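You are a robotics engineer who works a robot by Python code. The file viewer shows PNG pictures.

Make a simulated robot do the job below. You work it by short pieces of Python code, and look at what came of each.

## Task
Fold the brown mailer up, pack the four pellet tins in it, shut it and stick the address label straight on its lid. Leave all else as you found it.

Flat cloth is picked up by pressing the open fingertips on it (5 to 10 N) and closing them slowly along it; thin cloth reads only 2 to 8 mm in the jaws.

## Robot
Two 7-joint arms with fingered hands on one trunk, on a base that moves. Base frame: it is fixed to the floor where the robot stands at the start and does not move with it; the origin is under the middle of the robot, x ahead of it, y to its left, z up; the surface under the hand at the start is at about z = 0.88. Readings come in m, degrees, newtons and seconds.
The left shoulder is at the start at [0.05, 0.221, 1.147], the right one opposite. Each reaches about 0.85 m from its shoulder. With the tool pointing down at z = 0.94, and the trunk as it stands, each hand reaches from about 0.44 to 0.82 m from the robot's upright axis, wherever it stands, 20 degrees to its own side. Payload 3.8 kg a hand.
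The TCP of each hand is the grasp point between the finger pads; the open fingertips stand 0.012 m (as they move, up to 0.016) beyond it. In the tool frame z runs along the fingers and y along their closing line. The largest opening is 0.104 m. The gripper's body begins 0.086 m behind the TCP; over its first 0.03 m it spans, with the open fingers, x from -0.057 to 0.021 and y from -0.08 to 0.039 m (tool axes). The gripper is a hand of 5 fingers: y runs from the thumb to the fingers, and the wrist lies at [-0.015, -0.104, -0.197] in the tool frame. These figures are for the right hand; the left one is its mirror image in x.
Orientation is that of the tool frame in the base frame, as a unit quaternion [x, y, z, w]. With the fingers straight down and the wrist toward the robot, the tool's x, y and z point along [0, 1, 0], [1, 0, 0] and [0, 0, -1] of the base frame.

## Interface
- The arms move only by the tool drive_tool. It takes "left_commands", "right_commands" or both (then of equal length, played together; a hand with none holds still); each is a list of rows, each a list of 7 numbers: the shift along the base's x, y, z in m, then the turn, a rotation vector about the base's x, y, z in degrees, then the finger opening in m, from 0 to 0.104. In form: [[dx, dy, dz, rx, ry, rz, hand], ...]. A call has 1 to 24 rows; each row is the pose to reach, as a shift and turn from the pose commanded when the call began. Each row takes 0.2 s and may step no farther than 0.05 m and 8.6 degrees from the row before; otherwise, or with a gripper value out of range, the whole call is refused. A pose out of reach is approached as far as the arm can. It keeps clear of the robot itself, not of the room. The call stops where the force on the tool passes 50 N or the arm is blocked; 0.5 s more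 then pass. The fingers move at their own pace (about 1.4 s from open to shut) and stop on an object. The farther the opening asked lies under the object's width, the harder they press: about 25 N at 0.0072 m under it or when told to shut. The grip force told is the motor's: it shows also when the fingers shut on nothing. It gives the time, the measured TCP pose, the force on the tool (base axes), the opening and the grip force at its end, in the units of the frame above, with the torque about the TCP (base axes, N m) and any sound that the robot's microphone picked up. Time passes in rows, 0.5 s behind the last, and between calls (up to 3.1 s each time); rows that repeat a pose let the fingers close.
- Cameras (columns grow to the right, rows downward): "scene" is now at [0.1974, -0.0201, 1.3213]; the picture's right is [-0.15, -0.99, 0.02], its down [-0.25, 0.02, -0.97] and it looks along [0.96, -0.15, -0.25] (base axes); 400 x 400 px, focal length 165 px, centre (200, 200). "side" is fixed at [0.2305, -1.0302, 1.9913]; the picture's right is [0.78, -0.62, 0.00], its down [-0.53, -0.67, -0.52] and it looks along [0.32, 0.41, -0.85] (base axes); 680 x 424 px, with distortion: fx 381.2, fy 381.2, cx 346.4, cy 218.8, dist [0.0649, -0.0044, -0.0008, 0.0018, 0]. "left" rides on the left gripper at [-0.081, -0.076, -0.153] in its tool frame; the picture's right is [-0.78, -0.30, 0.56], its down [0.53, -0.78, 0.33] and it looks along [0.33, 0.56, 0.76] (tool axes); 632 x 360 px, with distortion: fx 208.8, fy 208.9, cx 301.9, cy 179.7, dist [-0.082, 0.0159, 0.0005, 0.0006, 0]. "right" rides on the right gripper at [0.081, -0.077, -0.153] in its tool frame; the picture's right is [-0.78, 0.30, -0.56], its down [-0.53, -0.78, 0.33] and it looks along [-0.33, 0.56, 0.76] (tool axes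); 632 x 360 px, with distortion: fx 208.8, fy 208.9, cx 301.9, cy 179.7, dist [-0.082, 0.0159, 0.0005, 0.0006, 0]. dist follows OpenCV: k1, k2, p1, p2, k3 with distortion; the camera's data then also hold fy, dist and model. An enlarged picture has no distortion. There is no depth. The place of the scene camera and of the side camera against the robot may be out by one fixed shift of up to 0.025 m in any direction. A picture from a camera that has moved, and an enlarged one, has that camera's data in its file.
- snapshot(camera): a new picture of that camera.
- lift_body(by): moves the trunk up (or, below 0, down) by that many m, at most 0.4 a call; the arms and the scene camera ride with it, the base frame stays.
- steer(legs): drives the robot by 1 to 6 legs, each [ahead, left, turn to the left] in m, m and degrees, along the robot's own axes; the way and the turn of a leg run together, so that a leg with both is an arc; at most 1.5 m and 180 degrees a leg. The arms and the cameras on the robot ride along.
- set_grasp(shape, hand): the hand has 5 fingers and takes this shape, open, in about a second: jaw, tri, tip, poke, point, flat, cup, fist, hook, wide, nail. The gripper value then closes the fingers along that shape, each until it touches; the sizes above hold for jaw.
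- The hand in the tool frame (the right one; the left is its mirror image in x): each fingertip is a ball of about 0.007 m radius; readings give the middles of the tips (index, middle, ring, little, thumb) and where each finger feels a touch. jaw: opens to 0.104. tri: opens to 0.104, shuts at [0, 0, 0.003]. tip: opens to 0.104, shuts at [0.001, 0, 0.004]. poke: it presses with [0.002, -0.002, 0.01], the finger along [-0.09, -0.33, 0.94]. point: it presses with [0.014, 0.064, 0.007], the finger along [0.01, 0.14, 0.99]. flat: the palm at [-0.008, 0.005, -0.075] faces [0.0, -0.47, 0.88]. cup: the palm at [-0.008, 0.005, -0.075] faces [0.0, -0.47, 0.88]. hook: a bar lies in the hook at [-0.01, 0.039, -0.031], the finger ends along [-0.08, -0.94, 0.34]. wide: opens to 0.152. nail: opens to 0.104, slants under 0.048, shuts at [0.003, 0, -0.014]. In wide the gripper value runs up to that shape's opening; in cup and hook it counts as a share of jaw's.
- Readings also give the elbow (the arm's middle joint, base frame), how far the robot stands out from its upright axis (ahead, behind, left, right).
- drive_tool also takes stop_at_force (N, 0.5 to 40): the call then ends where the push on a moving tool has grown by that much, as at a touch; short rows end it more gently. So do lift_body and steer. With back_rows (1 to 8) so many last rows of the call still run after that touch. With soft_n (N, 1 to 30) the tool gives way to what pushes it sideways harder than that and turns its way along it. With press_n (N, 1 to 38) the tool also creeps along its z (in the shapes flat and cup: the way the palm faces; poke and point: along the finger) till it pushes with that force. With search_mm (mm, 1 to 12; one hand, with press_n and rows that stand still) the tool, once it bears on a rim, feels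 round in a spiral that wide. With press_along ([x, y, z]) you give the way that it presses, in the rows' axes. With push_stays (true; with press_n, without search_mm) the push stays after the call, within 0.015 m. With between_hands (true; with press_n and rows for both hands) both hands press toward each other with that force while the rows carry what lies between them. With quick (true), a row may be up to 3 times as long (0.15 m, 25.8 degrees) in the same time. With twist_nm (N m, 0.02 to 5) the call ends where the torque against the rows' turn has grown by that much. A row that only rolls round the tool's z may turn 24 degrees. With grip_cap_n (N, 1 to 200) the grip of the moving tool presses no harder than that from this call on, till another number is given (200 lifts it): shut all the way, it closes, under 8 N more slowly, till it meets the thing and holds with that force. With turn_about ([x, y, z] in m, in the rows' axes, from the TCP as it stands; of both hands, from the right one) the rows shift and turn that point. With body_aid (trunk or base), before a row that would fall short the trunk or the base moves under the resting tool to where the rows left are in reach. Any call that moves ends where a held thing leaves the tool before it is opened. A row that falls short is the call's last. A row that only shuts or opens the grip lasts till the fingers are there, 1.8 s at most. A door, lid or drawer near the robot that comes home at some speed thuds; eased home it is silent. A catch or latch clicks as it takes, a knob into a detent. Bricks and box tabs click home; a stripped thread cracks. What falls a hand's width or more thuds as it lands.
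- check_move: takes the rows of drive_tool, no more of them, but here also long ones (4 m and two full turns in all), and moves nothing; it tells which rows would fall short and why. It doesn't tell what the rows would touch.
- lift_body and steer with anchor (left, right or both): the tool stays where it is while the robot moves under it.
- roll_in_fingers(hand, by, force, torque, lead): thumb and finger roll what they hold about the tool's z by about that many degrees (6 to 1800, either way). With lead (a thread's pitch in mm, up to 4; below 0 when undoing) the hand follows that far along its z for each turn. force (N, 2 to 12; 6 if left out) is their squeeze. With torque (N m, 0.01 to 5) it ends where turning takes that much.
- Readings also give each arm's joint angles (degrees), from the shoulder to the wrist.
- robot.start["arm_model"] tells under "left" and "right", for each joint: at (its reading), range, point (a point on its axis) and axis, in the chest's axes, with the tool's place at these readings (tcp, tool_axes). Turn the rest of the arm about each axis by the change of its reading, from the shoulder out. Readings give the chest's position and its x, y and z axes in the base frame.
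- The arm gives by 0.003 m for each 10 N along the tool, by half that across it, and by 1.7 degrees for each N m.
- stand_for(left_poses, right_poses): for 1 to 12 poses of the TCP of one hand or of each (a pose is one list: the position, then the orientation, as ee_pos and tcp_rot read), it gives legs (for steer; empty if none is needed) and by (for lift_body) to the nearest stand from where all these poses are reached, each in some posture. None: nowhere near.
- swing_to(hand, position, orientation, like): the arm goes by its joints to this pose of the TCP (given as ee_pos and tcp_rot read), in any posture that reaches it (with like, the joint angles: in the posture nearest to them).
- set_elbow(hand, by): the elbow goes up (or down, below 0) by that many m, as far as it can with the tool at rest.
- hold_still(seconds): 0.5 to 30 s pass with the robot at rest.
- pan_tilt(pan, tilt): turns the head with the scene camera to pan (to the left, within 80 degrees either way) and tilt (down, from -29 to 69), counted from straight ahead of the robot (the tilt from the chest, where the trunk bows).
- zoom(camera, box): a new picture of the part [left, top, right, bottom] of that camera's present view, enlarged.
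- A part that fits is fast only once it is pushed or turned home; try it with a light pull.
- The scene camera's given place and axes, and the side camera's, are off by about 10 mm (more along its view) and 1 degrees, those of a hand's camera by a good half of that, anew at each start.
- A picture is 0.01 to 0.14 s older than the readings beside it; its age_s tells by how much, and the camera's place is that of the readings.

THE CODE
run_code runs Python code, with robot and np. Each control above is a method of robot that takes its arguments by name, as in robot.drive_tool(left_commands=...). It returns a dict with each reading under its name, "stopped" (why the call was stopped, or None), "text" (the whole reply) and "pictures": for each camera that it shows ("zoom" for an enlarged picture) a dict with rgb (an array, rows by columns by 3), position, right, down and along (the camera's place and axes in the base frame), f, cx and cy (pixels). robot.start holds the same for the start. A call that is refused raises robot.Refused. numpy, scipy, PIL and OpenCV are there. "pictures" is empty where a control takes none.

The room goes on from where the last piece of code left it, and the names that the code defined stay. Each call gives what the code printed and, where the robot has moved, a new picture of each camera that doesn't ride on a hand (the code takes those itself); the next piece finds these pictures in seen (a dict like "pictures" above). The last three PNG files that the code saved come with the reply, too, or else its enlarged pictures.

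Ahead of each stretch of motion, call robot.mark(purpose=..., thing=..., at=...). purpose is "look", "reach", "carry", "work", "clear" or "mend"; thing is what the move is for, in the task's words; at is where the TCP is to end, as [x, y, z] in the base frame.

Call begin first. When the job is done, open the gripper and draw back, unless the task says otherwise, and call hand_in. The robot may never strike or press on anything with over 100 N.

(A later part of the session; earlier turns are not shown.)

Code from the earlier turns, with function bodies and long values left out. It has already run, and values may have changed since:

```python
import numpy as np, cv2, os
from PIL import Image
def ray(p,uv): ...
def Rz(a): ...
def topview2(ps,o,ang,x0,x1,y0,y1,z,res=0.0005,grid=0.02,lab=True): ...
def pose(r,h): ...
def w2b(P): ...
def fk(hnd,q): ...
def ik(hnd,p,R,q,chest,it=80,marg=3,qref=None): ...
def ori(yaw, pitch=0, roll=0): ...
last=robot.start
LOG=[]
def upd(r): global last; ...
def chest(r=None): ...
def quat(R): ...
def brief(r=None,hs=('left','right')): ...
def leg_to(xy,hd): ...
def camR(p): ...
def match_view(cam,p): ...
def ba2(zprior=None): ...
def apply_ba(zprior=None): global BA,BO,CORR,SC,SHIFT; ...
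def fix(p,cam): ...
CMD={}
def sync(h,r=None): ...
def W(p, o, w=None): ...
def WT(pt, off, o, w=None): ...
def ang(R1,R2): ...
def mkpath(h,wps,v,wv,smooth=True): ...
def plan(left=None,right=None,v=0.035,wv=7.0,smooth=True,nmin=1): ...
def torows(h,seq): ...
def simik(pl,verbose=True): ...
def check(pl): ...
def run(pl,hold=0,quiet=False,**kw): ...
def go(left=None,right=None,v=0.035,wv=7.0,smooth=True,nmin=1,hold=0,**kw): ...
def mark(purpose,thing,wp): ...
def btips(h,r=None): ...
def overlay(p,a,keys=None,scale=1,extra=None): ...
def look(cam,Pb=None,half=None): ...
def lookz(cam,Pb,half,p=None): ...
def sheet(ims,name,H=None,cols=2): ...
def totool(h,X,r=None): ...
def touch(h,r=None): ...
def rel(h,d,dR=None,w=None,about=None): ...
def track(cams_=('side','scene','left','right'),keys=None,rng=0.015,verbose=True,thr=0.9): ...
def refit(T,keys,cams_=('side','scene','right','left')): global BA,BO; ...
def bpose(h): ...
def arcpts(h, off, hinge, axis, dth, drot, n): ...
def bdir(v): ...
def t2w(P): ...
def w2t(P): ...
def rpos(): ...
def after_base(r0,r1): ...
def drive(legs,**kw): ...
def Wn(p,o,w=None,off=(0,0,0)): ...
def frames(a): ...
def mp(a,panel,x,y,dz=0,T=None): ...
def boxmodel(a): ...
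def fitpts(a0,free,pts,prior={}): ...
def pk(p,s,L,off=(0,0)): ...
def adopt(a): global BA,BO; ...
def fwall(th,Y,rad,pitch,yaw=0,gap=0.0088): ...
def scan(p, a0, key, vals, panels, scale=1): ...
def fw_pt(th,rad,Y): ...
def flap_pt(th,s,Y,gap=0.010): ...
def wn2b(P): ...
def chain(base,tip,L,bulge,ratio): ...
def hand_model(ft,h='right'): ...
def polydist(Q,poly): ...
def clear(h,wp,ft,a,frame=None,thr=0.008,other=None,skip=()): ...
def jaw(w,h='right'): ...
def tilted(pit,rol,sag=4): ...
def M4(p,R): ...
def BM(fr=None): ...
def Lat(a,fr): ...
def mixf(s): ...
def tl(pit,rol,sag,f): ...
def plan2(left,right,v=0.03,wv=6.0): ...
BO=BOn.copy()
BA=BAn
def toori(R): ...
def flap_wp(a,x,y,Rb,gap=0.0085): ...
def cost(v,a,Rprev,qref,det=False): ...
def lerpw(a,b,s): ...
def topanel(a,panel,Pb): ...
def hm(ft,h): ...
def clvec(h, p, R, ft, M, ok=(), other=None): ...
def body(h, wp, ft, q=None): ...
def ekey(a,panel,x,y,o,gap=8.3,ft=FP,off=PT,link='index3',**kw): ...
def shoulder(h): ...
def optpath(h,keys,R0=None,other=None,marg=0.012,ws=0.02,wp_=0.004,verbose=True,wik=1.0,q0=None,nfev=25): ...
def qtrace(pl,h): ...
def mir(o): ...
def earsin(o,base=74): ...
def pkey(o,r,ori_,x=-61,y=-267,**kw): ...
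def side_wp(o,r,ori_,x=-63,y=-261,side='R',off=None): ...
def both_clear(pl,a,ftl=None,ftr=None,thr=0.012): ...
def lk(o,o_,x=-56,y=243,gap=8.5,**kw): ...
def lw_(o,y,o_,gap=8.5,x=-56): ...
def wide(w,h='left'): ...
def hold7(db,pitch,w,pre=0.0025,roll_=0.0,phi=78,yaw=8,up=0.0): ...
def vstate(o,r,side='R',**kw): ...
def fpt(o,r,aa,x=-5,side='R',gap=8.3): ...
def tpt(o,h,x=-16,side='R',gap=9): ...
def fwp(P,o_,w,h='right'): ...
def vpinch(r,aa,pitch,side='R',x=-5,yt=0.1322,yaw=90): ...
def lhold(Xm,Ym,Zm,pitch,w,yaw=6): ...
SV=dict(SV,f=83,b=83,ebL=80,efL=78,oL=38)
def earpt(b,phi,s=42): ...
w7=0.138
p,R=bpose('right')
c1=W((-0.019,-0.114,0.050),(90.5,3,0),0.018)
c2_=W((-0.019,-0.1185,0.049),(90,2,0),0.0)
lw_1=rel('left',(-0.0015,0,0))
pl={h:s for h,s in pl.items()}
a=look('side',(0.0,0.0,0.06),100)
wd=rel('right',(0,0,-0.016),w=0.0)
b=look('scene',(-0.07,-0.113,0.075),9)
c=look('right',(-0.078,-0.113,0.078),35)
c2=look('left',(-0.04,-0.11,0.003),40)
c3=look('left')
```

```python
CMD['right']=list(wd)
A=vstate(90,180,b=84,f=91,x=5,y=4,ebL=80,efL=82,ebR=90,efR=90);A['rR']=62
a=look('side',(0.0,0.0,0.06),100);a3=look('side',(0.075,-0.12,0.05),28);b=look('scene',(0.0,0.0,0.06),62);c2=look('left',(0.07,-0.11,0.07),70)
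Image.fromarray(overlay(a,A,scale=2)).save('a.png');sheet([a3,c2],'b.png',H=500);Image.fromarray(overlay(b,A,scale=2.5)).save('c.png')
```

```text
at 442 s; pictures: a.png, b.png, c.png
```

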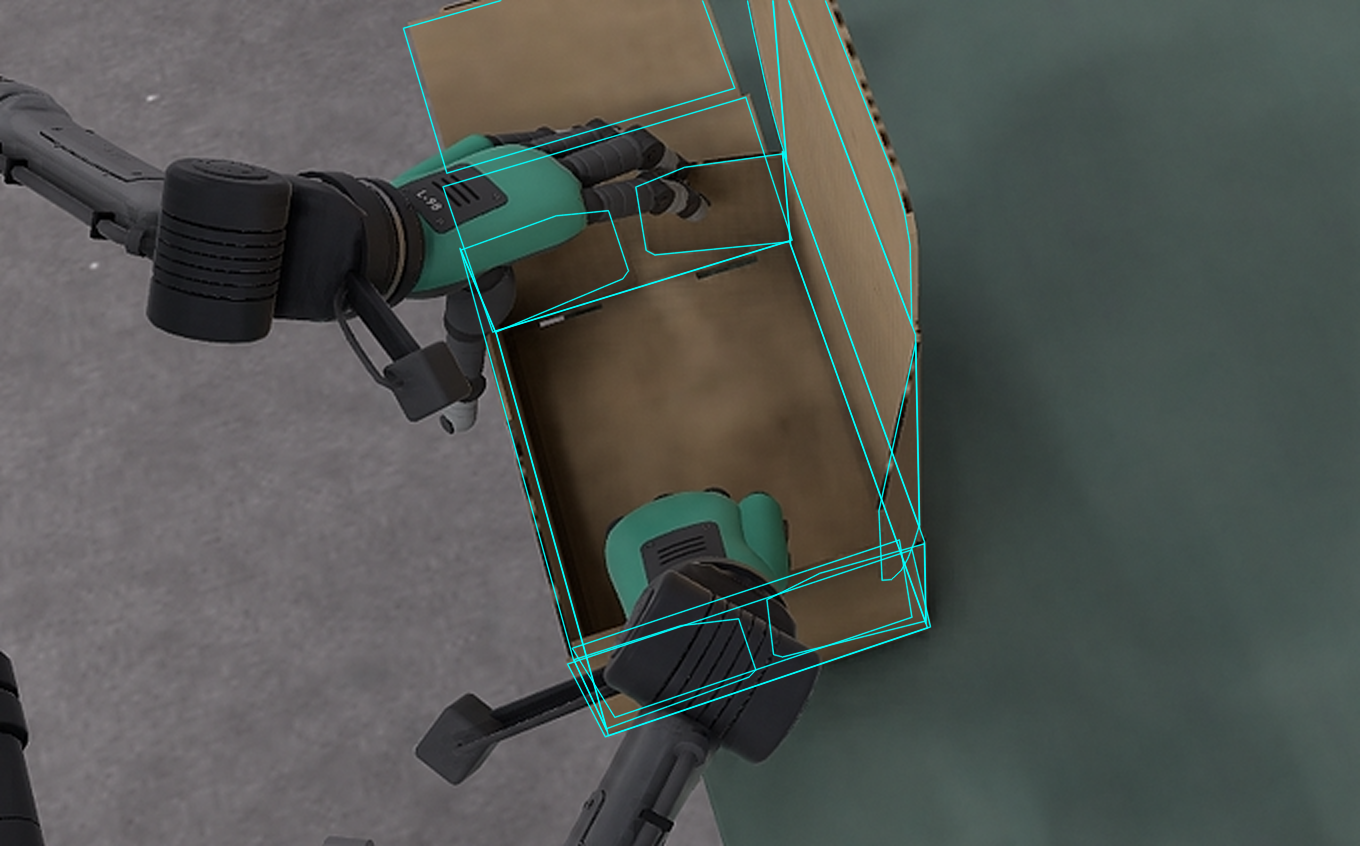

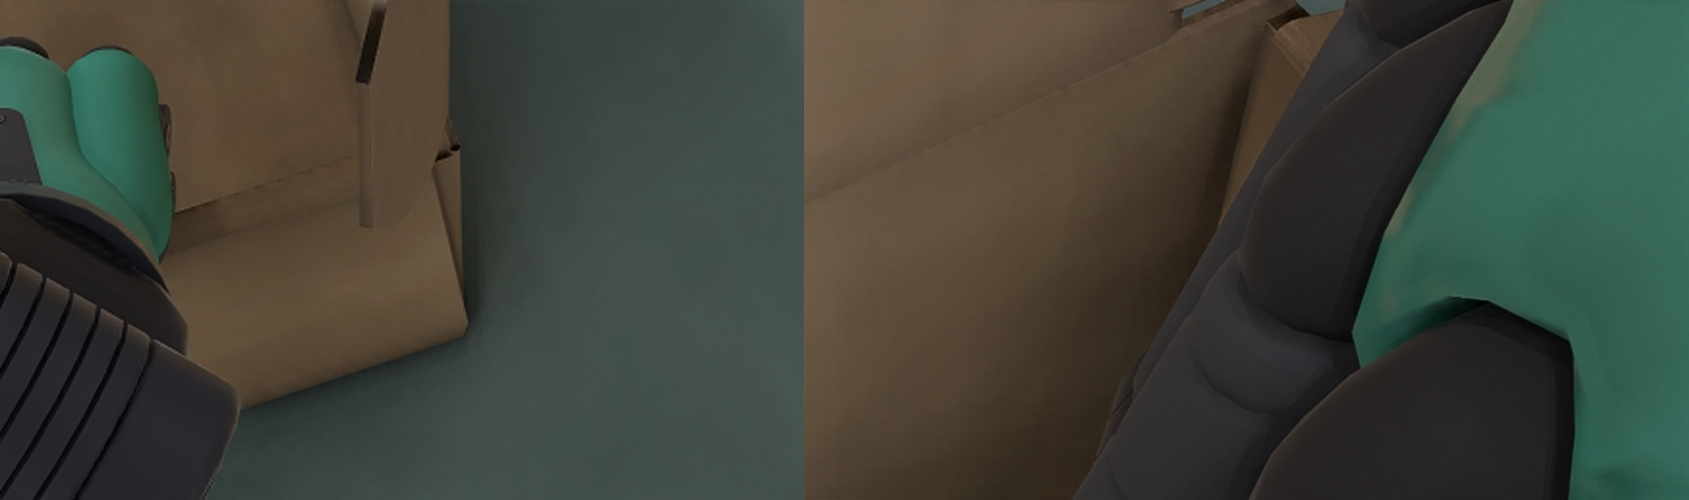

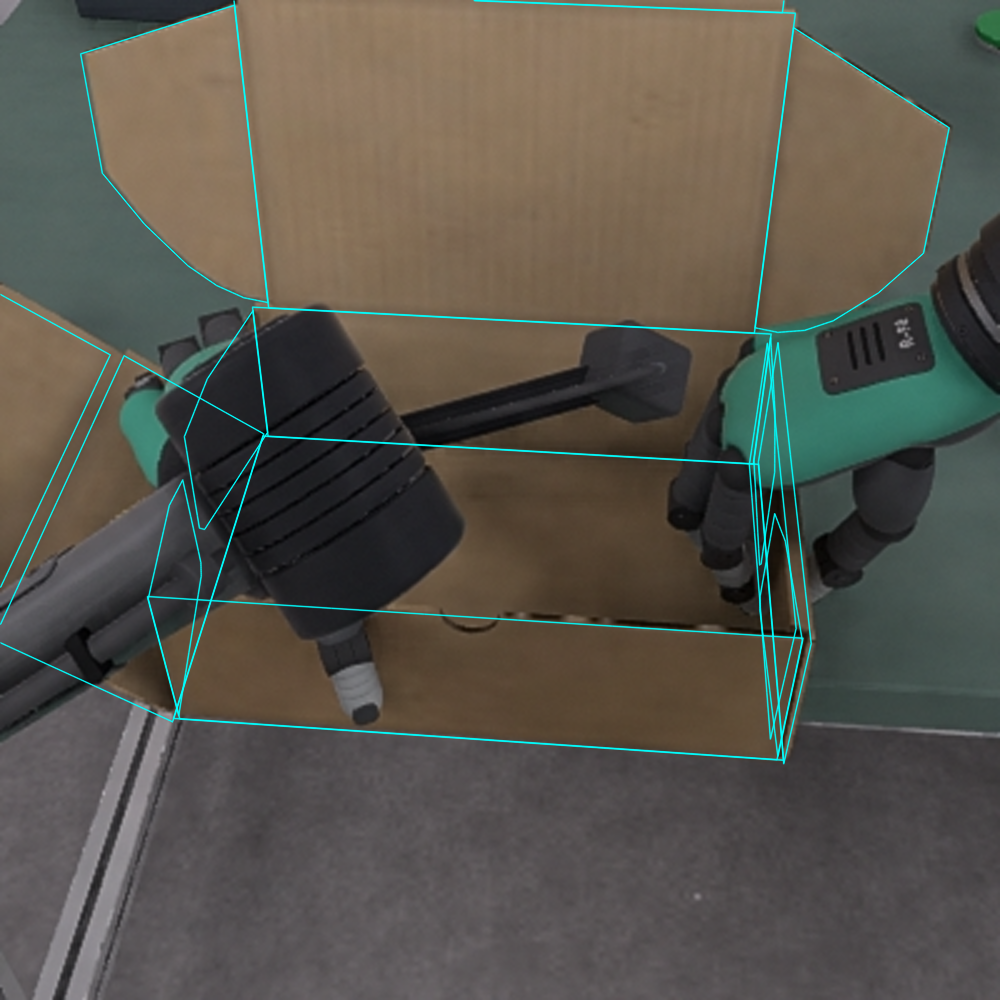

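```python
_=adopt(dict(x=5,y=4,yaw=0));SV=dict(SV,f=91,b=84,ebL=80,efL=82,oL=36,oR=90,iR=180,rR=62,ebR=90,efR=90)
print(np.round(btips('left')*1000,1).tolist())
a2=look('side',(0.04,0.125,0.06),35);c3=look('left',(0.04,0.125,0.07),60)
print(scan(a2,SV,'ebL',np.arange(70,92,1.),['ebL']),scan(c3,SV,'ebL',np.arange(70,92,1.),['ebL']))
sheet([overlay(a2,SV),overlay(c3,SV)],'s.png',H=450)
```

```text
[[37.4, 101.5, 78.2], [29.4, 117.5, 77.5], [21.8, 131.2, 81.5], [7.3, 142.6, 99.9], [-101.0, 38.7, 56.8]]
[(80.0, 1.56), (79.0, 1.55), (81.0, 1.48)] [(78.0, 1.53), (81.0, 1.41), (82.0, 1.4)]
at 442 s; pictures: s.png
```

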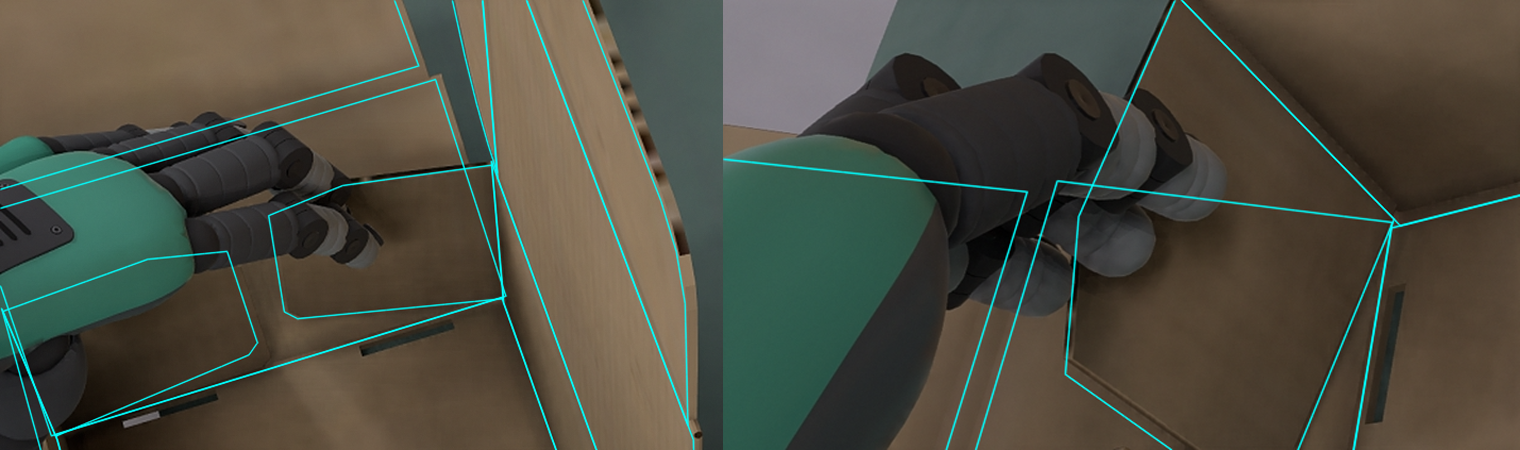

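```python
P7=earpt(84,80,46);P8=earpt(90.5,89,46);print(P7,P8)
la=lhold(0.032,0.121,0.091,8,w7,yaw=25);l0=lhold(P7[0],P7[1],P7[2]+0.0125,8,w7,yaw=21);l1=lhold(P7[0],P7[1],P7[2]+0.0072-0.0025,8,w7,yaw=21)
l2=lhold((P7[0]+P8[0])/2,(P7[1]+P8[1])/2-0.001,(P7[2]+P8[2])/2+0.0072-0.004,8,w7,yaw=24);l3=lhold(P8[0]-0.001,P8[1],P8[2]+0.0072-0.005,8,w7,yaw=28)
ru=[wd[0]+[0,0,0.008],wd[1],0.0]
mark('mend','back wall of the mailer, fully upright',l3)
r=run(plan(left=[la,l0,l1],right=[ru],v=0.008,wv=3),hold=1,quiet=True)
CMD['right']=list(ru);CMD['left']=list(l1)
print(touch('left'),last['left_wrist_force'],last['right_wrist_force'],last['right_gripper_force'])
r=run(plan(left=[l2,l3],v=0.003,wv=2),hold=2)
print(touch('left'),np.round(btips('left')*1000,1).tolist());brief(hs=('right',))
A=dict(SV,b=90,ebL=89)
a=look('side',(0.0,0.0,0.06),100);a3=look('side',(0.075,-0.12,0.05),28);c2=look('left',(-0.04,-0.113,0.003),40)
print(scan(a,A,'b',np.arange(80,94,.5),['l','dL','t']))
sheet([overlay(a,A),a3,c2],'s.png',H=450)
```

```text
[0.041  0.1283 0.0781] [0.0318 0.121  0.0733]
[None, [47.0, 130.0, 79.5], None, None, None] [-1.7, -0.1, 3.1] [2.2, 1.2, 3.7] 13.9
t 445.3 stopped: None
left box [-30.3  76.6  60.7] F(box) [0.2 0.5 8.2] w 0.1378 gf 0.1 wide q [36.6, 27.2, -53.4, 117.8, -2.7, -103.7, 73.9]
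  > left_mean force: [-0.1, 0.17, 6.87]
  > left_touch: [-, [0.0066, 0.0815, -0.0011], -, -, -]
  > right_mean force: [2.41, 1.9, 4.19]
  > right_touch: [[0.0059, 0.0055, 0.0018], [-0.0098, 0.0063, 0.0011], [-0.0269, 0.0052, -0.0014], [-0.0417, 0.005, -0.0122], [-0.0012, -0.004, 0.0011]]
  > left joints allow a turn about the tool's z of: [260.0, -20.0]
[None, [37.4, 120.1, 75.6], None, None, None] [[37.8, 105.6, 81.5], [30.2, 120.6, 81.6], [21.6, 135.0, 84.6], [6.4, 146.1, 102.7], [-98.9, 40.4, 56.7]]
t 445.3 stopped: None
right box [ -26.  -120.9   43.5] F(box) [1.6 3.  4.6] w 0.0139 gf 14.1 jaw q [46.0, 40.8, -46.6, 96.5, 85.3, -73.3, -49.3]
  > left_mean force: [-0.1, 0.17, 6.87]
  > left_touch: [-, [0.0066, 0.0815, -0.0011], -, -, -]
  > right_mean force: [2.41, 1.9, 4.19]
  > right_touch: [[0.0059, 0.0055, 0.0018], [-0.0098, 0.0063, 0.0011], [-0.0269, 0.0052, -0.0014], [-0.0417, 0.005, -0.0122], [-0.0012, -0.004, 0.0011]]
  > left joints allow a turn about the tool's z of: [260.0, -20.0]
[(90.5, 3.51), (90.0, 3.47), (91.5, 2.91)]
at 445 s; pictures: scene, side, s.png
```

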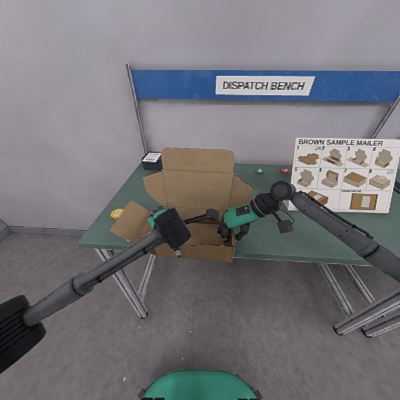

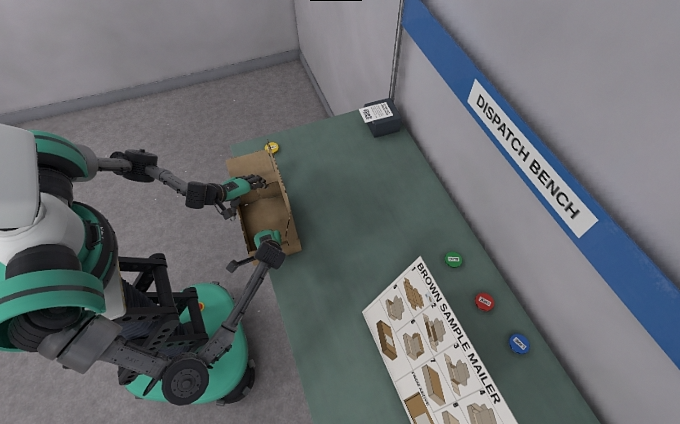

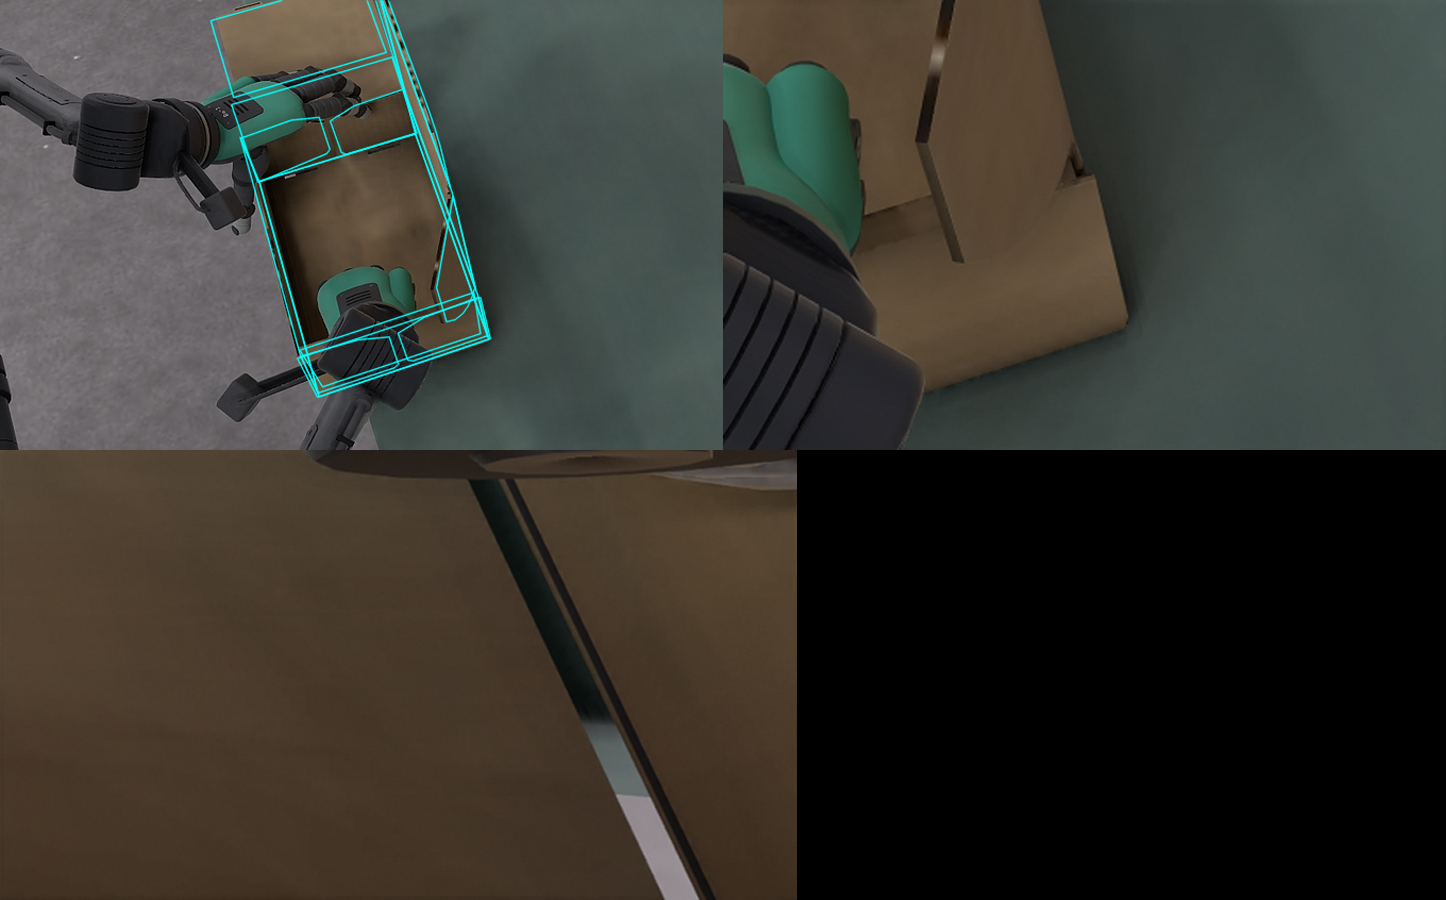

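```python
wd=rel('right',(0,0,-0.020),dR=(3,0,0),w=0.0)
print(toori(Rz(-BA)@wd[1]))
mark('work','right inner wall of the mailer, tabs into their slots',wd)
r=run(plan(right=[wd],nmin=8),stop_at_force=32,grip_cap_n=18)
if not r['stopped']: CMD['right']=list(wd)
print(touch('right'));brief(hs=('left',))
b=look('scene',(-0.07,-0.118,0.075),9);c=look('right',(-0.078,-0.118,0.078),35);c2=look('left',(-0.045,-0.113,0.003),40);c3=look('left')
sheet([b,c,c2,c3],'s.png',H=450)
```

```text
[90.  5.  0.]
  resync right [-1.4  1.5 16. ] 1.1
t 447.3 stopped: None
right box [ -25.4 -121.    37. ] F(box) [-1.3 -4.4 28.4] w 0.0111 gf 17.5 jaw q [43.6, 41.1, -45.1, 95.5, 87.5, -70.9, -52.8]
  > left_touch: [-, [0.0071, 0.0794, -0.0004], -, -, -]
  > right_touch: [[0.0072, 0.0059, 0.0024], [-0.0109, 0.0062, 0.0022], [-0.0276, 0.0063, -0.0012], [-0.0431, 0.0067, -0.0117], [0.0004, -0.0037, 0.0025]]
  > right joints allow a turn about the tool's z of: [150.0, -140.0]
[[-32.6, -115.0, 35.1], [-14.5, -114.6, 35.6], [2.2, -114.8, 39.3], [17.5, -115.3, 50.1], [-25.7, -124.5, 34.2]]
t 447.3 stopped: None
left box [-32.   75.1  59.6] F(box) [0.9 1.1 7.5] w 0.1376 gf 0.0 wide q [36.6, 27.3, -53.3, 117.7, -2.5, -103.5, 73.7]
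  > left_touch: [-, [0.0071, 0.0794, -0.0004], -, -, -]
  > right_touch: [[0.0072, 0.0059, 0.0024], [-0.0109, 0.0062, 0.0022], [-0.0276, 0.0063, -0.0012], [-0.0431, 0.0067, -0.0117], [0.0004, -0.0037, 0.0025]]
  > right joints allow a turn about the tool's z of: [150.0, -140.0]
at 447 s; pictures: scene, side, s.png
```

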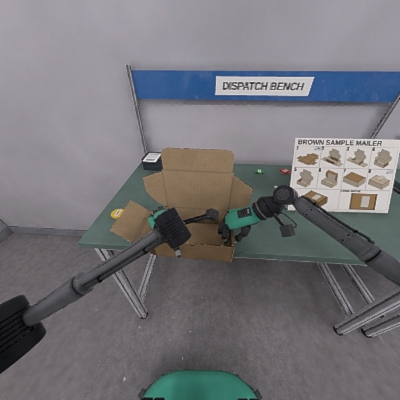

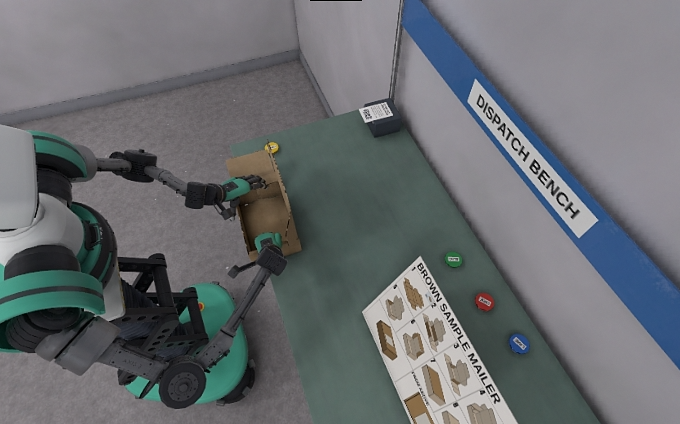

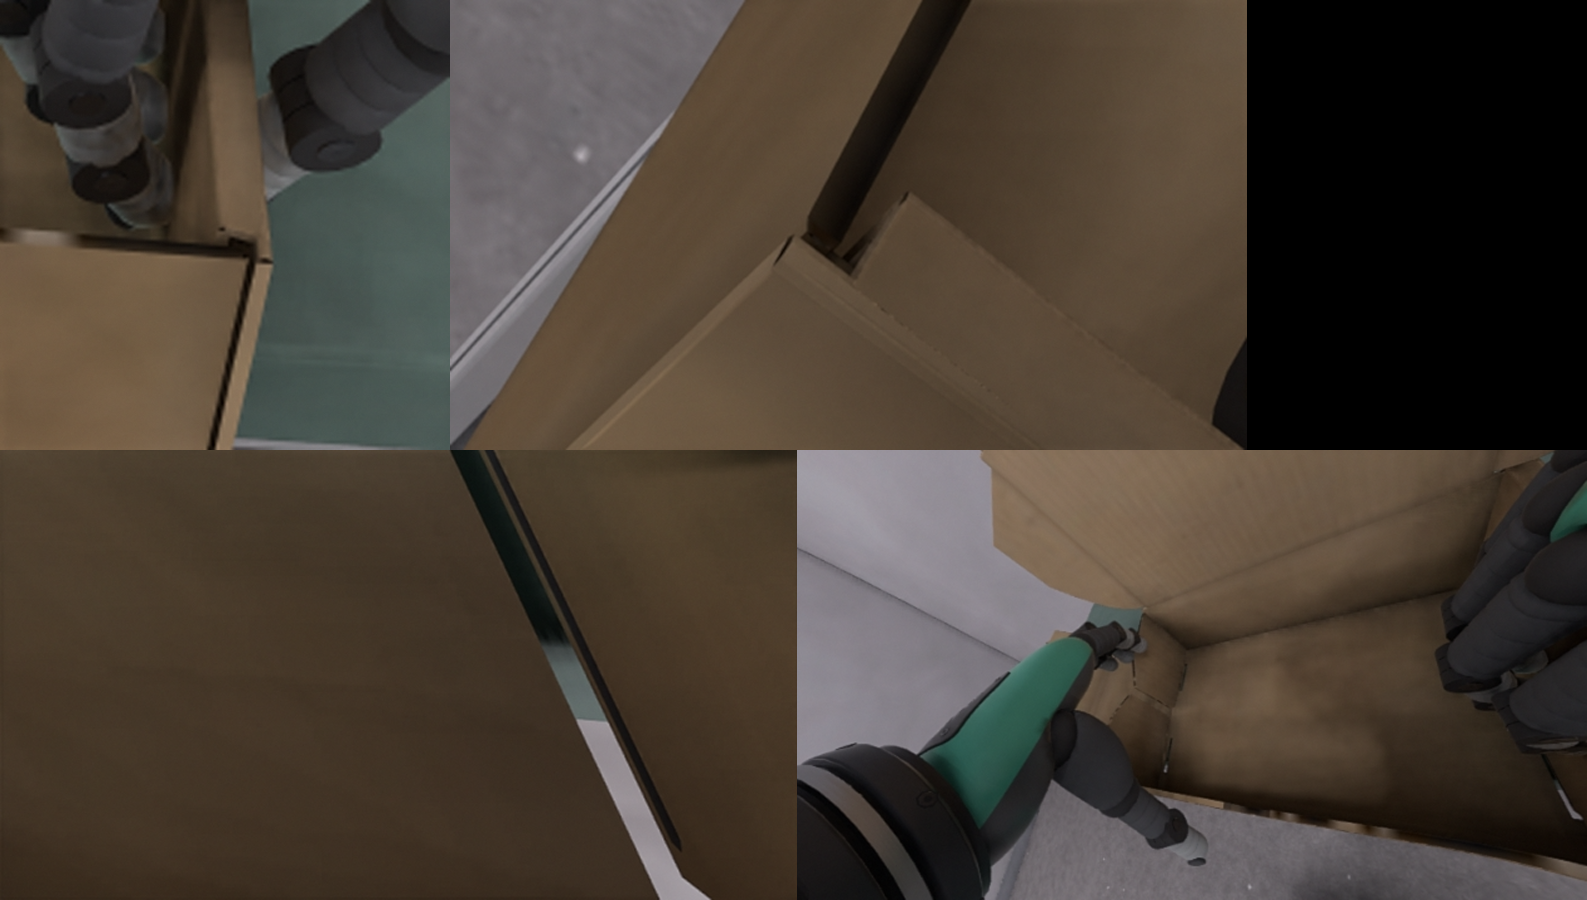

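```python
cL_=look('left',(-0.052,-0.116,0.002),30);print(w2b(cL_['position']))
cS=look('left',(-0.04,0.116,0.002),40);cS2=look('side',(0.04,0.116,0.002),14)
t1=topview2(cL_,BO,BA,-0.068,-0.030,-0.128,-0.104,BO[2]+0.002,res=0.00005,grid=0.004)
t2=topview2(cS2,BO,BA,0.02,0.058+0.005,0.104,0.128,BO[2]+0.002,res=0.00005,grid=0.004)
t3=topview2(cS,BO,BA,-0.068,-0.020,0.104,0.128,BO[2]+0.002,res=0.00005,grid=0.004)
sheet([t1,t2,t3],'s.png',H=800,cols=3)
```

```text
[-0.0795 -0.0505  0.1989]
at 447 s; pictures: s.png
```

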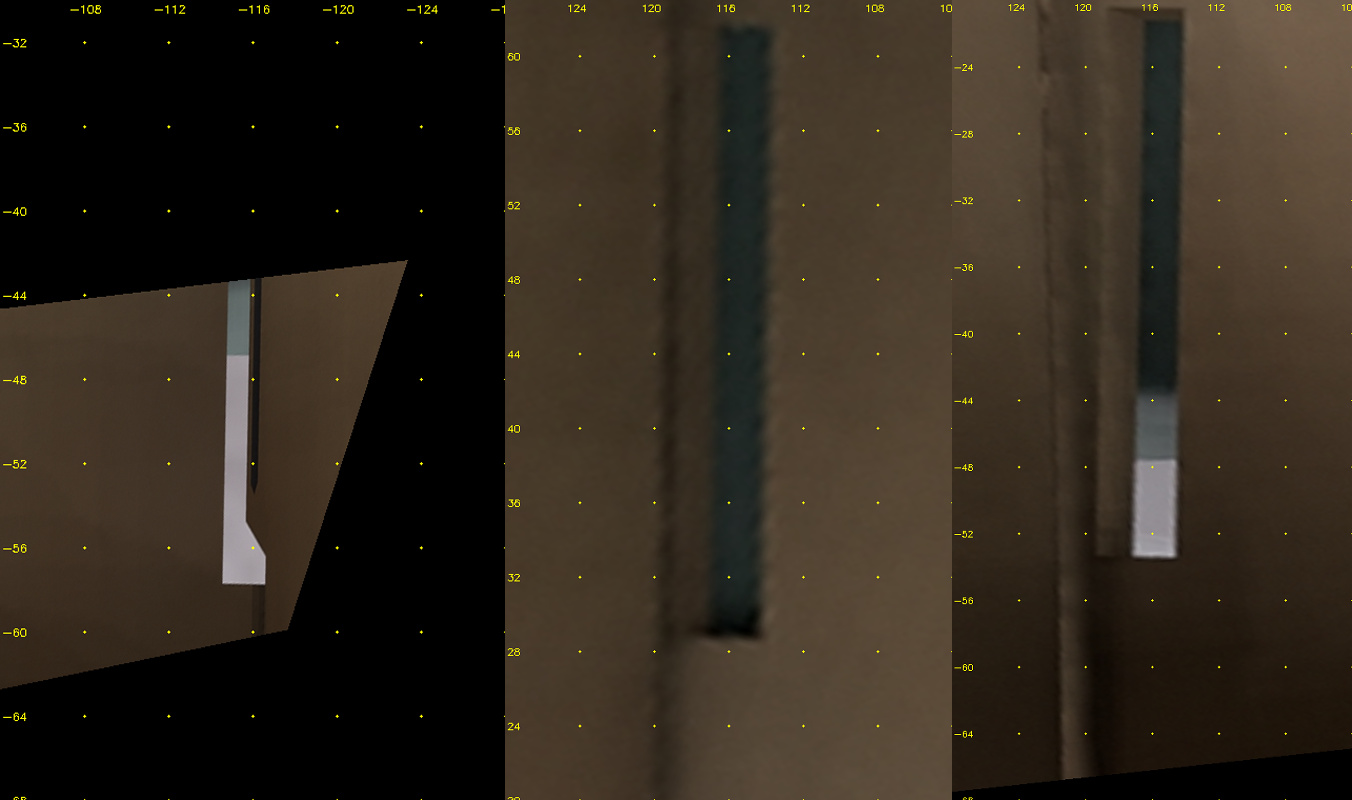

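```python
b=look('scene',(-0.076,-0.119,0.078),5);c=look('right',(-0.078,-0.119,0.078),22);cl=look('left',(-0.078,-0.119,0.078),30)
print(b['rgb'].shape,c['rgb'].shape,cl['rgb'].shape)
def up(p,s): return cv2.resize(np.clip((p['rgb'].astype(float)-20)*1.7,0,255).astype(np.uint8),None,fx=s,fy=s,interpolation=cv2.INTER_CUBIC)
Image.fromarray(up(b,2)).save('a.png');Image.fromarray(up(c,2)).save('b.png');Image.fromarray(up(cl,2)).save('c.png')
```

```text
(400, 400, 3) (357, 632, 3) (360, 632, 3)
at 447 s; pictures: a.png, b.png, c.png
```

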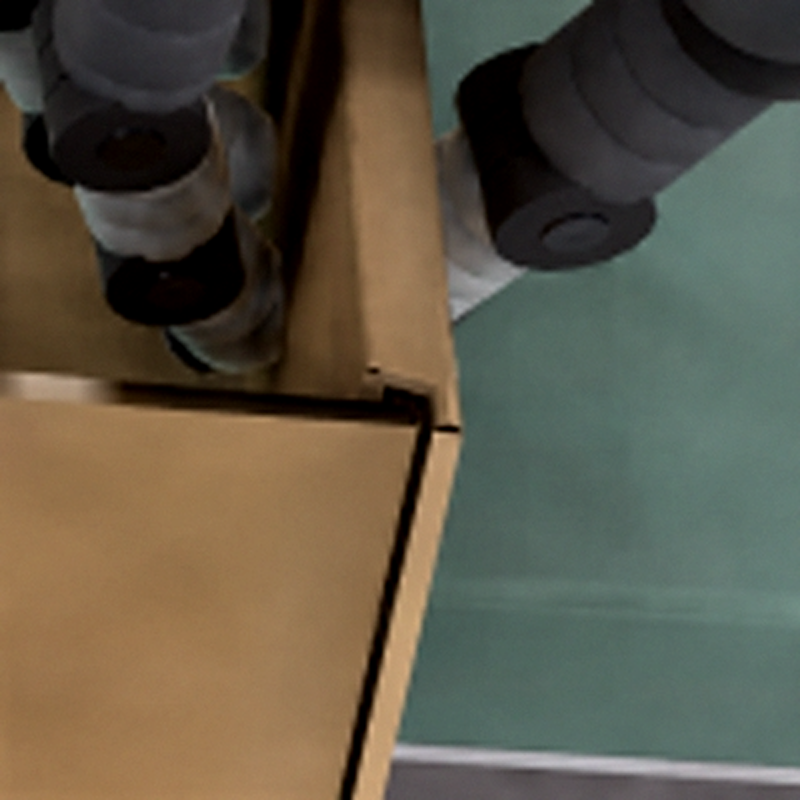

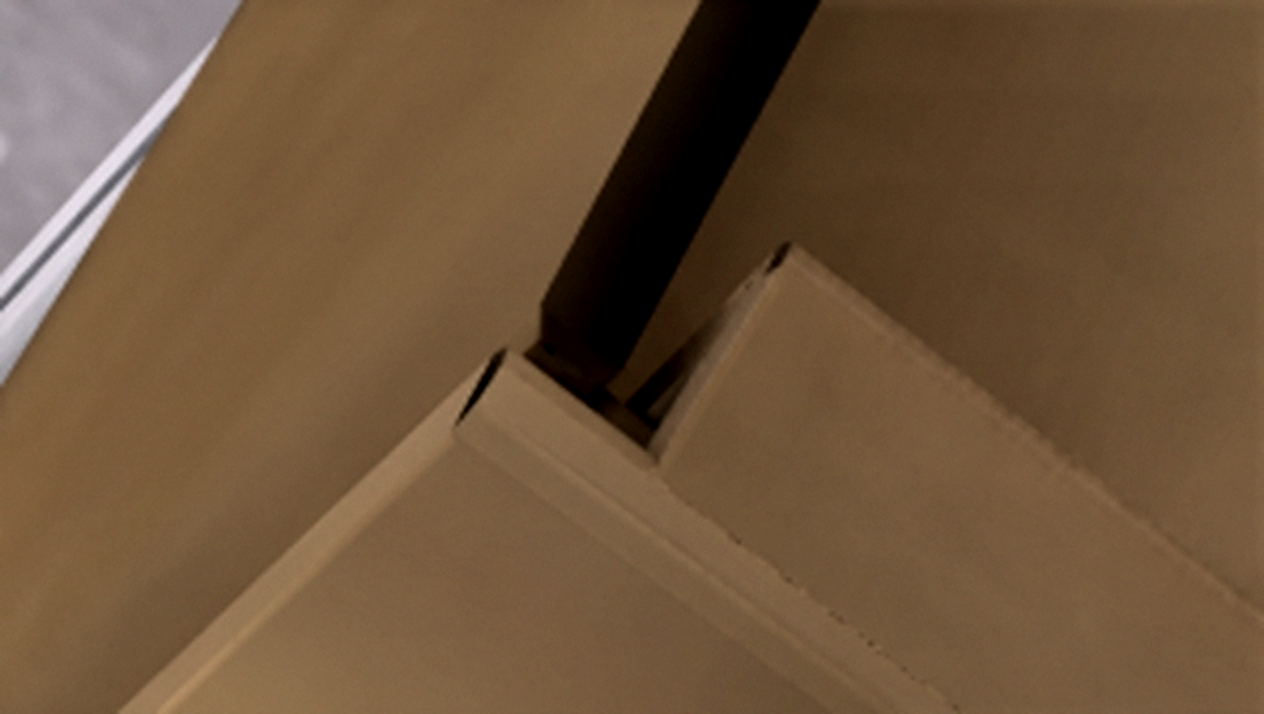

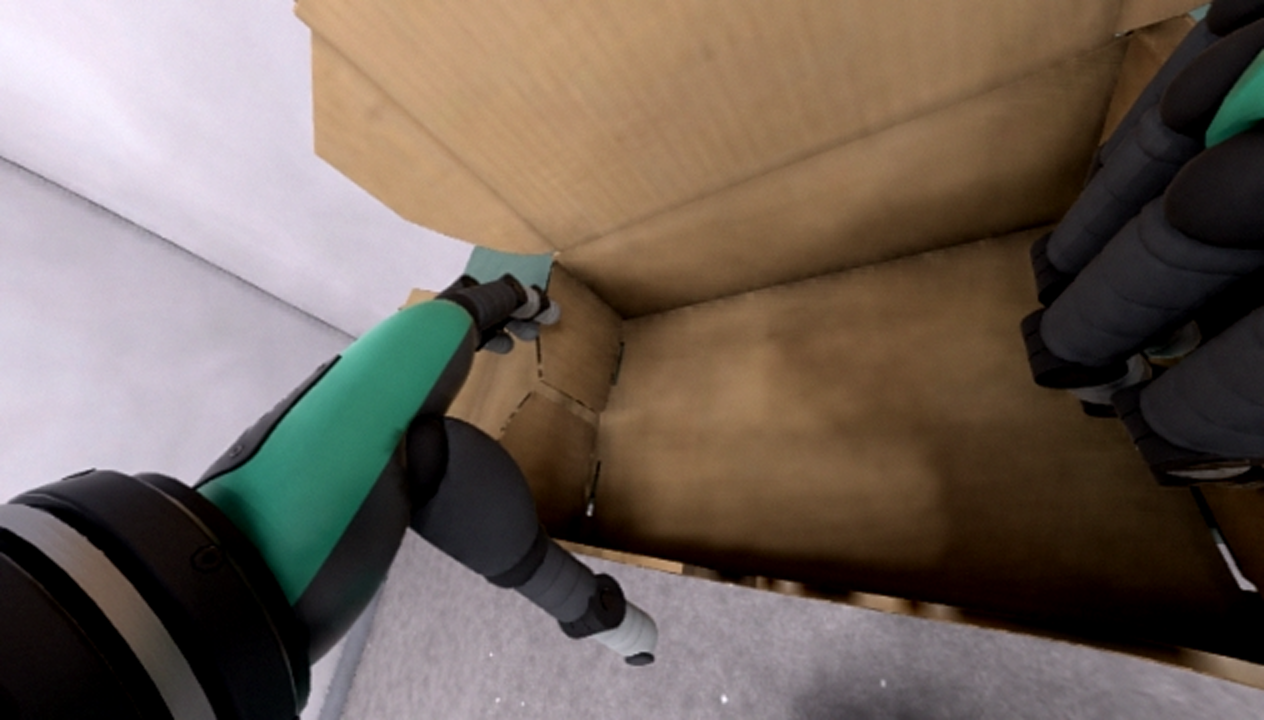

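```python
keys=set()
for L in LOG: keys|=set(L.keys())
print([k for k in keys if not k.startswith(('left_','right_'))])
for L in LOG:
    if any(w in L['text'].lower() for w in('click','sound','heard','thud')): print(L['t'],[l for l in L['text'].split('\n') if any(w in l.lower() for w in('click','sound','heard','thud'))])
def T2(u1,u2):
    P=[];A_=np.zeros((3,3));B_=np.zeros(3)
    for p,u in((b,u1),(c,u2)):
        d=ray(p,np.array(u)/2);M=np.eye(3)-np.outer(d,d);A_+=M;B_+=M@p['position']
    return np.round(w2b(np.linalg.solve(A_,B_))*1000,1)
print('outer top outer',T2((458,429),(457,424)),'outer top inner',T2((434,428),(505,350)),'strip start',T2((440,384),(660,463)),'apex',T2((370,369),(788,245)),'front wall top',T2((418,422),(543,305)))
```

```text
['t', 'head pan, tilt', 'text', 'stopped in row 5 (left hand)', "left joints allow a turn about the tool's z of", 'chest axes', 'stands out', 'stopped in row 4 (left hand)', "right joints allow a turn about the tool's z of", 'chest position', 'trunk travel left (down, up)', 'robot x, y, heading', 'stopped in row 15 (left hand)', 'stopped']
outer top outer [ -80.5 -124.2   79.1] outer top inner [ -80.5 -121.9   79.4] strip start [ -76.4 -122.7   80.2] apex [ -76.3 -116.2   81.7] front wall top [ -80.3 -120.5   79.7]
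at 447 s; pictures: none, as the robot has not moved
```

```python
tt=np.array([0.0004,-0.0037,0.0025])
wd2=rel('right',(0,0,-0.001),dR=(-14,0,0),about=tt,w=0.0);print(toori(Rz(-BA)@wd2[1]))
pl=plan(right=[wd2],nmin=8);qtrace(pl,'right')
print(clear('right',[pose(last,'right')[0],wd2[1],0],last['right_fingertips'],dict(SV,b=90.5),thr=0.008,other=('left',CMD['left'],last['left_fingertips'])))
r=run(pl,hold=2,grip_cap_n=26)
if not r['stopped']: CMD['right']=list(wd2)
print(touch('right'))
b=look('scene',(-0.076,-0.119,0.078),5);c=look('right',(-0.078,-0.119,0.078),22);cL_=look('left',(-0.052,-0.116,0.002),30)
sheet([up(b,1),up(c,1),topview2(cL_,BO,BA,-0.064,-0.040,-0.124,-0.108,BO[2]+0.002,res=0.00005,grid=0.004)],'s.png',H=450,cols=3)
```

```text
[90. -9.  0.]
right 8 rows worst 0.0002 qmin [ 44  37 -53  93  76 -78 -53] qmax [ 50  40 -47  93  86 -71 -44] end [ 50  37 -53  93  76 -78 -44] maxstep 2.0
{'ring3-efR': 3, 'middle3-efR': 1, 'thumb3-efR': 0, 'index3-efR': 1, 'little3-ebR': 3, 'little2-ebR': 8, 'ring3-ebR': 2, 'little3-oR': 6, 'ring3-oR': 4, 'middle3-oR': 4, 'thumb3-oR': -3, 'index3-oR': 4, 'little3-iR': 0, 'little2-iR': 5, 'ring3-iR': -2, 'middle3-iR': -2, 'thumb3-iR': 3, 'index3-iR': -1}
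  resync right [-1.8  3.3 16. ] 1.2
t 449.3 stopped: None
right box [ -25.8 -118.6   35. ] F(box) [-3.7 -3.2 30. ] w 0.0104 gf 24.8 jaw q [50.8, 37.2, -52.0, 95.5, 76.6, -78.6, -42.7]
  > left_mean force: [0.85, 0.27, 5.86]
  > left_touch: [-, [0.0072, 0.079, -0.0001], -, -, -]
  > right_mean force: [-4.52, -1.99, 29.51]
  > right_touch: [[0.0046, 0.0044, 0.0033], [-0.0111, 0.0052, 0.002], [-0.0275, 0.0039, 0.0], -, [-0.0014, -0.0049, 0.0012]]
  > right joints allow a turn about the tool's z of: [120.0, -140.0]
[[-30.4, -114.7, 31.1], [-14.7, -113.7, 32.5], [1.7, -114.7, 34.9], None, [-24.4, -123.6, 34.6]]
at 449 s; pictures: scene, side, s.png
```

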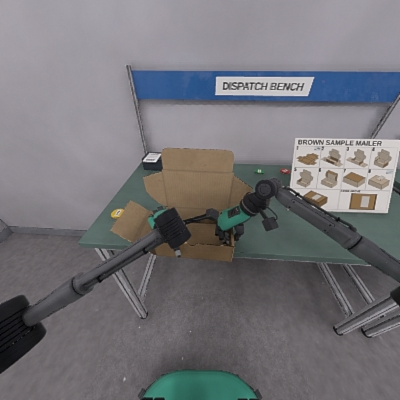

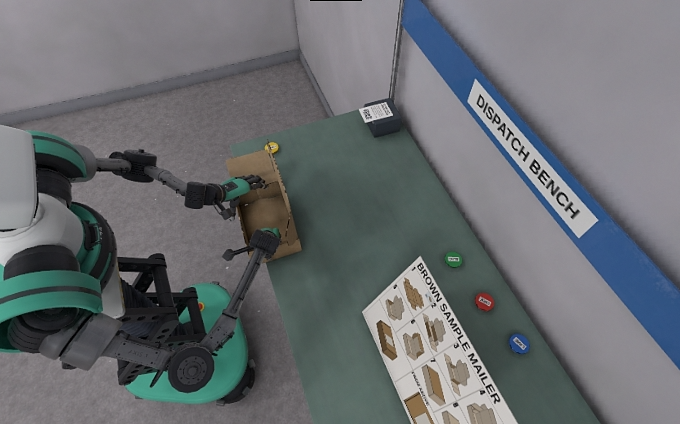

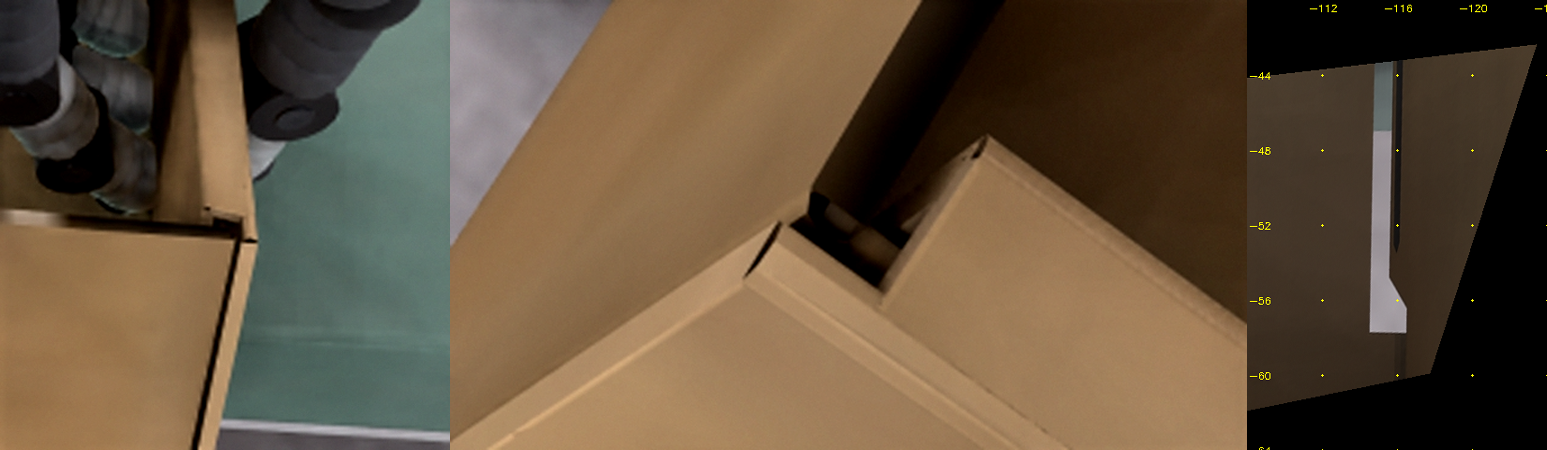

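```python
p,R=pose(last,'right')
wu=[p+[0,0,0.001],R,0.0]
mark('work','right inner wall of the mailer, to try whether it holds',p)
r=run(plan(right=[wu],nmin=3),quiet=True);print(r['text'].count('\n'),last['right_wrist_force'])
wo=rel('right',(0,0.004,0),w=0.02)
r=run(plan(right=[wo],nmin=3),hold=2)
print(touch('right'))
b=look('scene',(-0.076,-0.119,0.078),9);c=look('right',(-0.078,-0.119,0.078),30);cL_=look('left',(-0.052,-0.112,0.002),45)
sheet([up(b,1),up(c,1),topview2(cL_,BO,BA,-0.068,-0.036,-0.124,-0.10,BO[2]+0.002,res=0.00005,grid=0.004)],'s.png',H=450,cols=3)
```

```text
29 [0.1, -2.6, 2.0]
t 452.5 stopped: None
right box [ -28.1 -113.9   35.6] F(box) [ 0.4 -1.6  0.3] w 0.0228 gf 0.0 jaw q [50.8, 36.9, -52.2, 96.5, 75.7, -78.5, -41.5]
  > left_mean force: [-1.91, 0.86, 6.95]
  > left_touch: [-, [0.008, 0.0804, -0.001], -, -, [-0.0008, -0.052, -0.0295]]
  > right_mean force: [-0.58, -0.76, 0.03]
  > right_touch: [-, -, -, -, [-0.0011, -0.0084, -0.0007]]
  > right joints allow a turn about the tool's z of: [120.0, -140.0]
[None, None, None, None, [-27.0, -122.1, 37.6]]
at 453 s; pictures: scene, side, s.png
```

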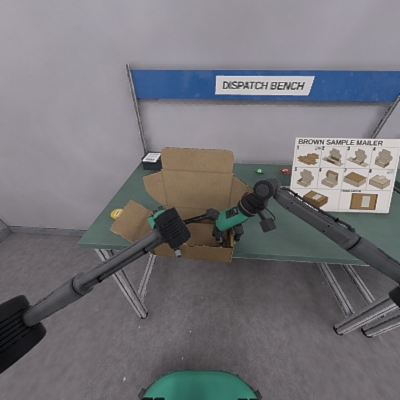

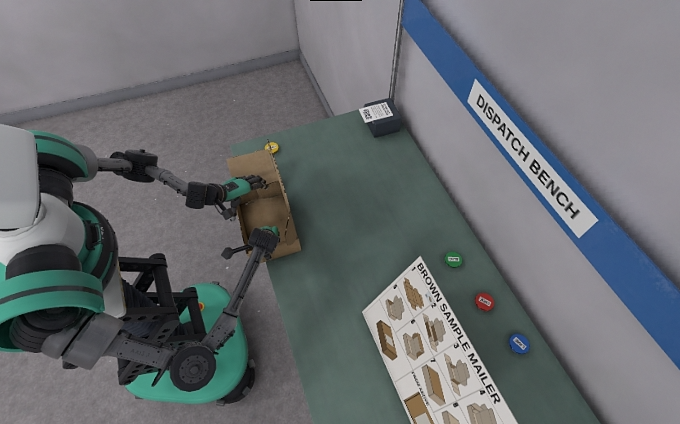

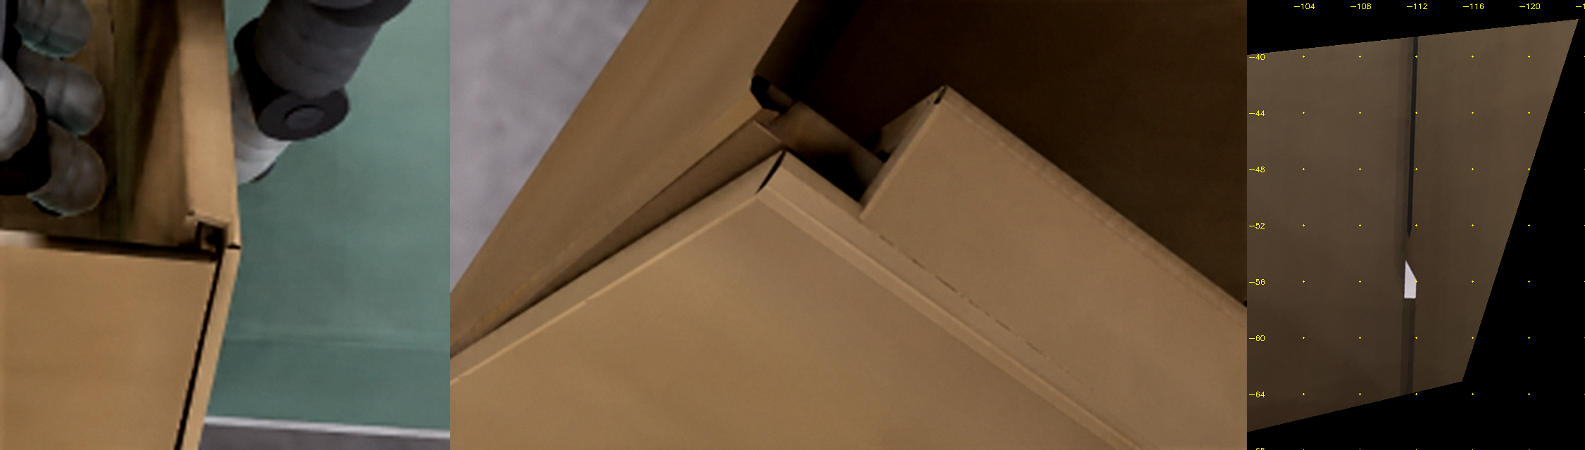

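```python
import inspect
ps=look('side',(0.03,0,0.04),70); pc=look('scene',(0.03,0,0.05),110); pl_=look('left'); pr=look('right')
sheet([ps,pc],'a.png',H=640); sheet([up(pl_,1.5) if False else pl_,pr],'b.png',H=450)
brief(); print(btips('left'),btips('right'))
```

```text
t 452.5 stopped: None
left box [-30.4  75.   60.1] F(box) [-0.3  0.1  6. ] w 0.1391 gf 0.0 wide q [36.5, 27.2, -53.2, 117.7, -2.4, -103.7, 73.8]
right box [ -28.1 -113.9   35.6] F(box) [ 0.4 -1.6  0.3] w 0.0228 gf 0.0 jaw q [50.8, 36.9, -52.2, 96.5, 75.7, -78.5, -41.5]
  > left_mean force: [-1.91, 0.86, 6.95]
  > left_touch: [-, [0.008, 0.0804, -0.001], -, -, [-0.0008, -0.052, -0.0295]]
  > right_mean force: [-0.58, -0.76, 0.03]
  > right_touch: [-, -, -, -, [-0.0011, -0.0084, -0.0007]]
  > right joints allow a turn about the tool's z of: [120.0, -140.0]
[[ 0.0379  0.104   0.0802]
 [ 0.0307  0.1196  0.0806]
 [ 0.0217  0.1334  0.0834]
 [ 0.0067  0.1446  0.1016]
 [-0.0991  0.0389  0.0567]] [[-0.0332 -0.0998  0.0314]
 [-0.0171 -0.1002  0.0317]
 [ 0.0003 -0.0991  0.035 ]
 [ 0.0129 -0.0974  0.0456]
 [-0.0274 -0.1287  0.0364]]
at 453 s; pictures: a.png, b.png
```

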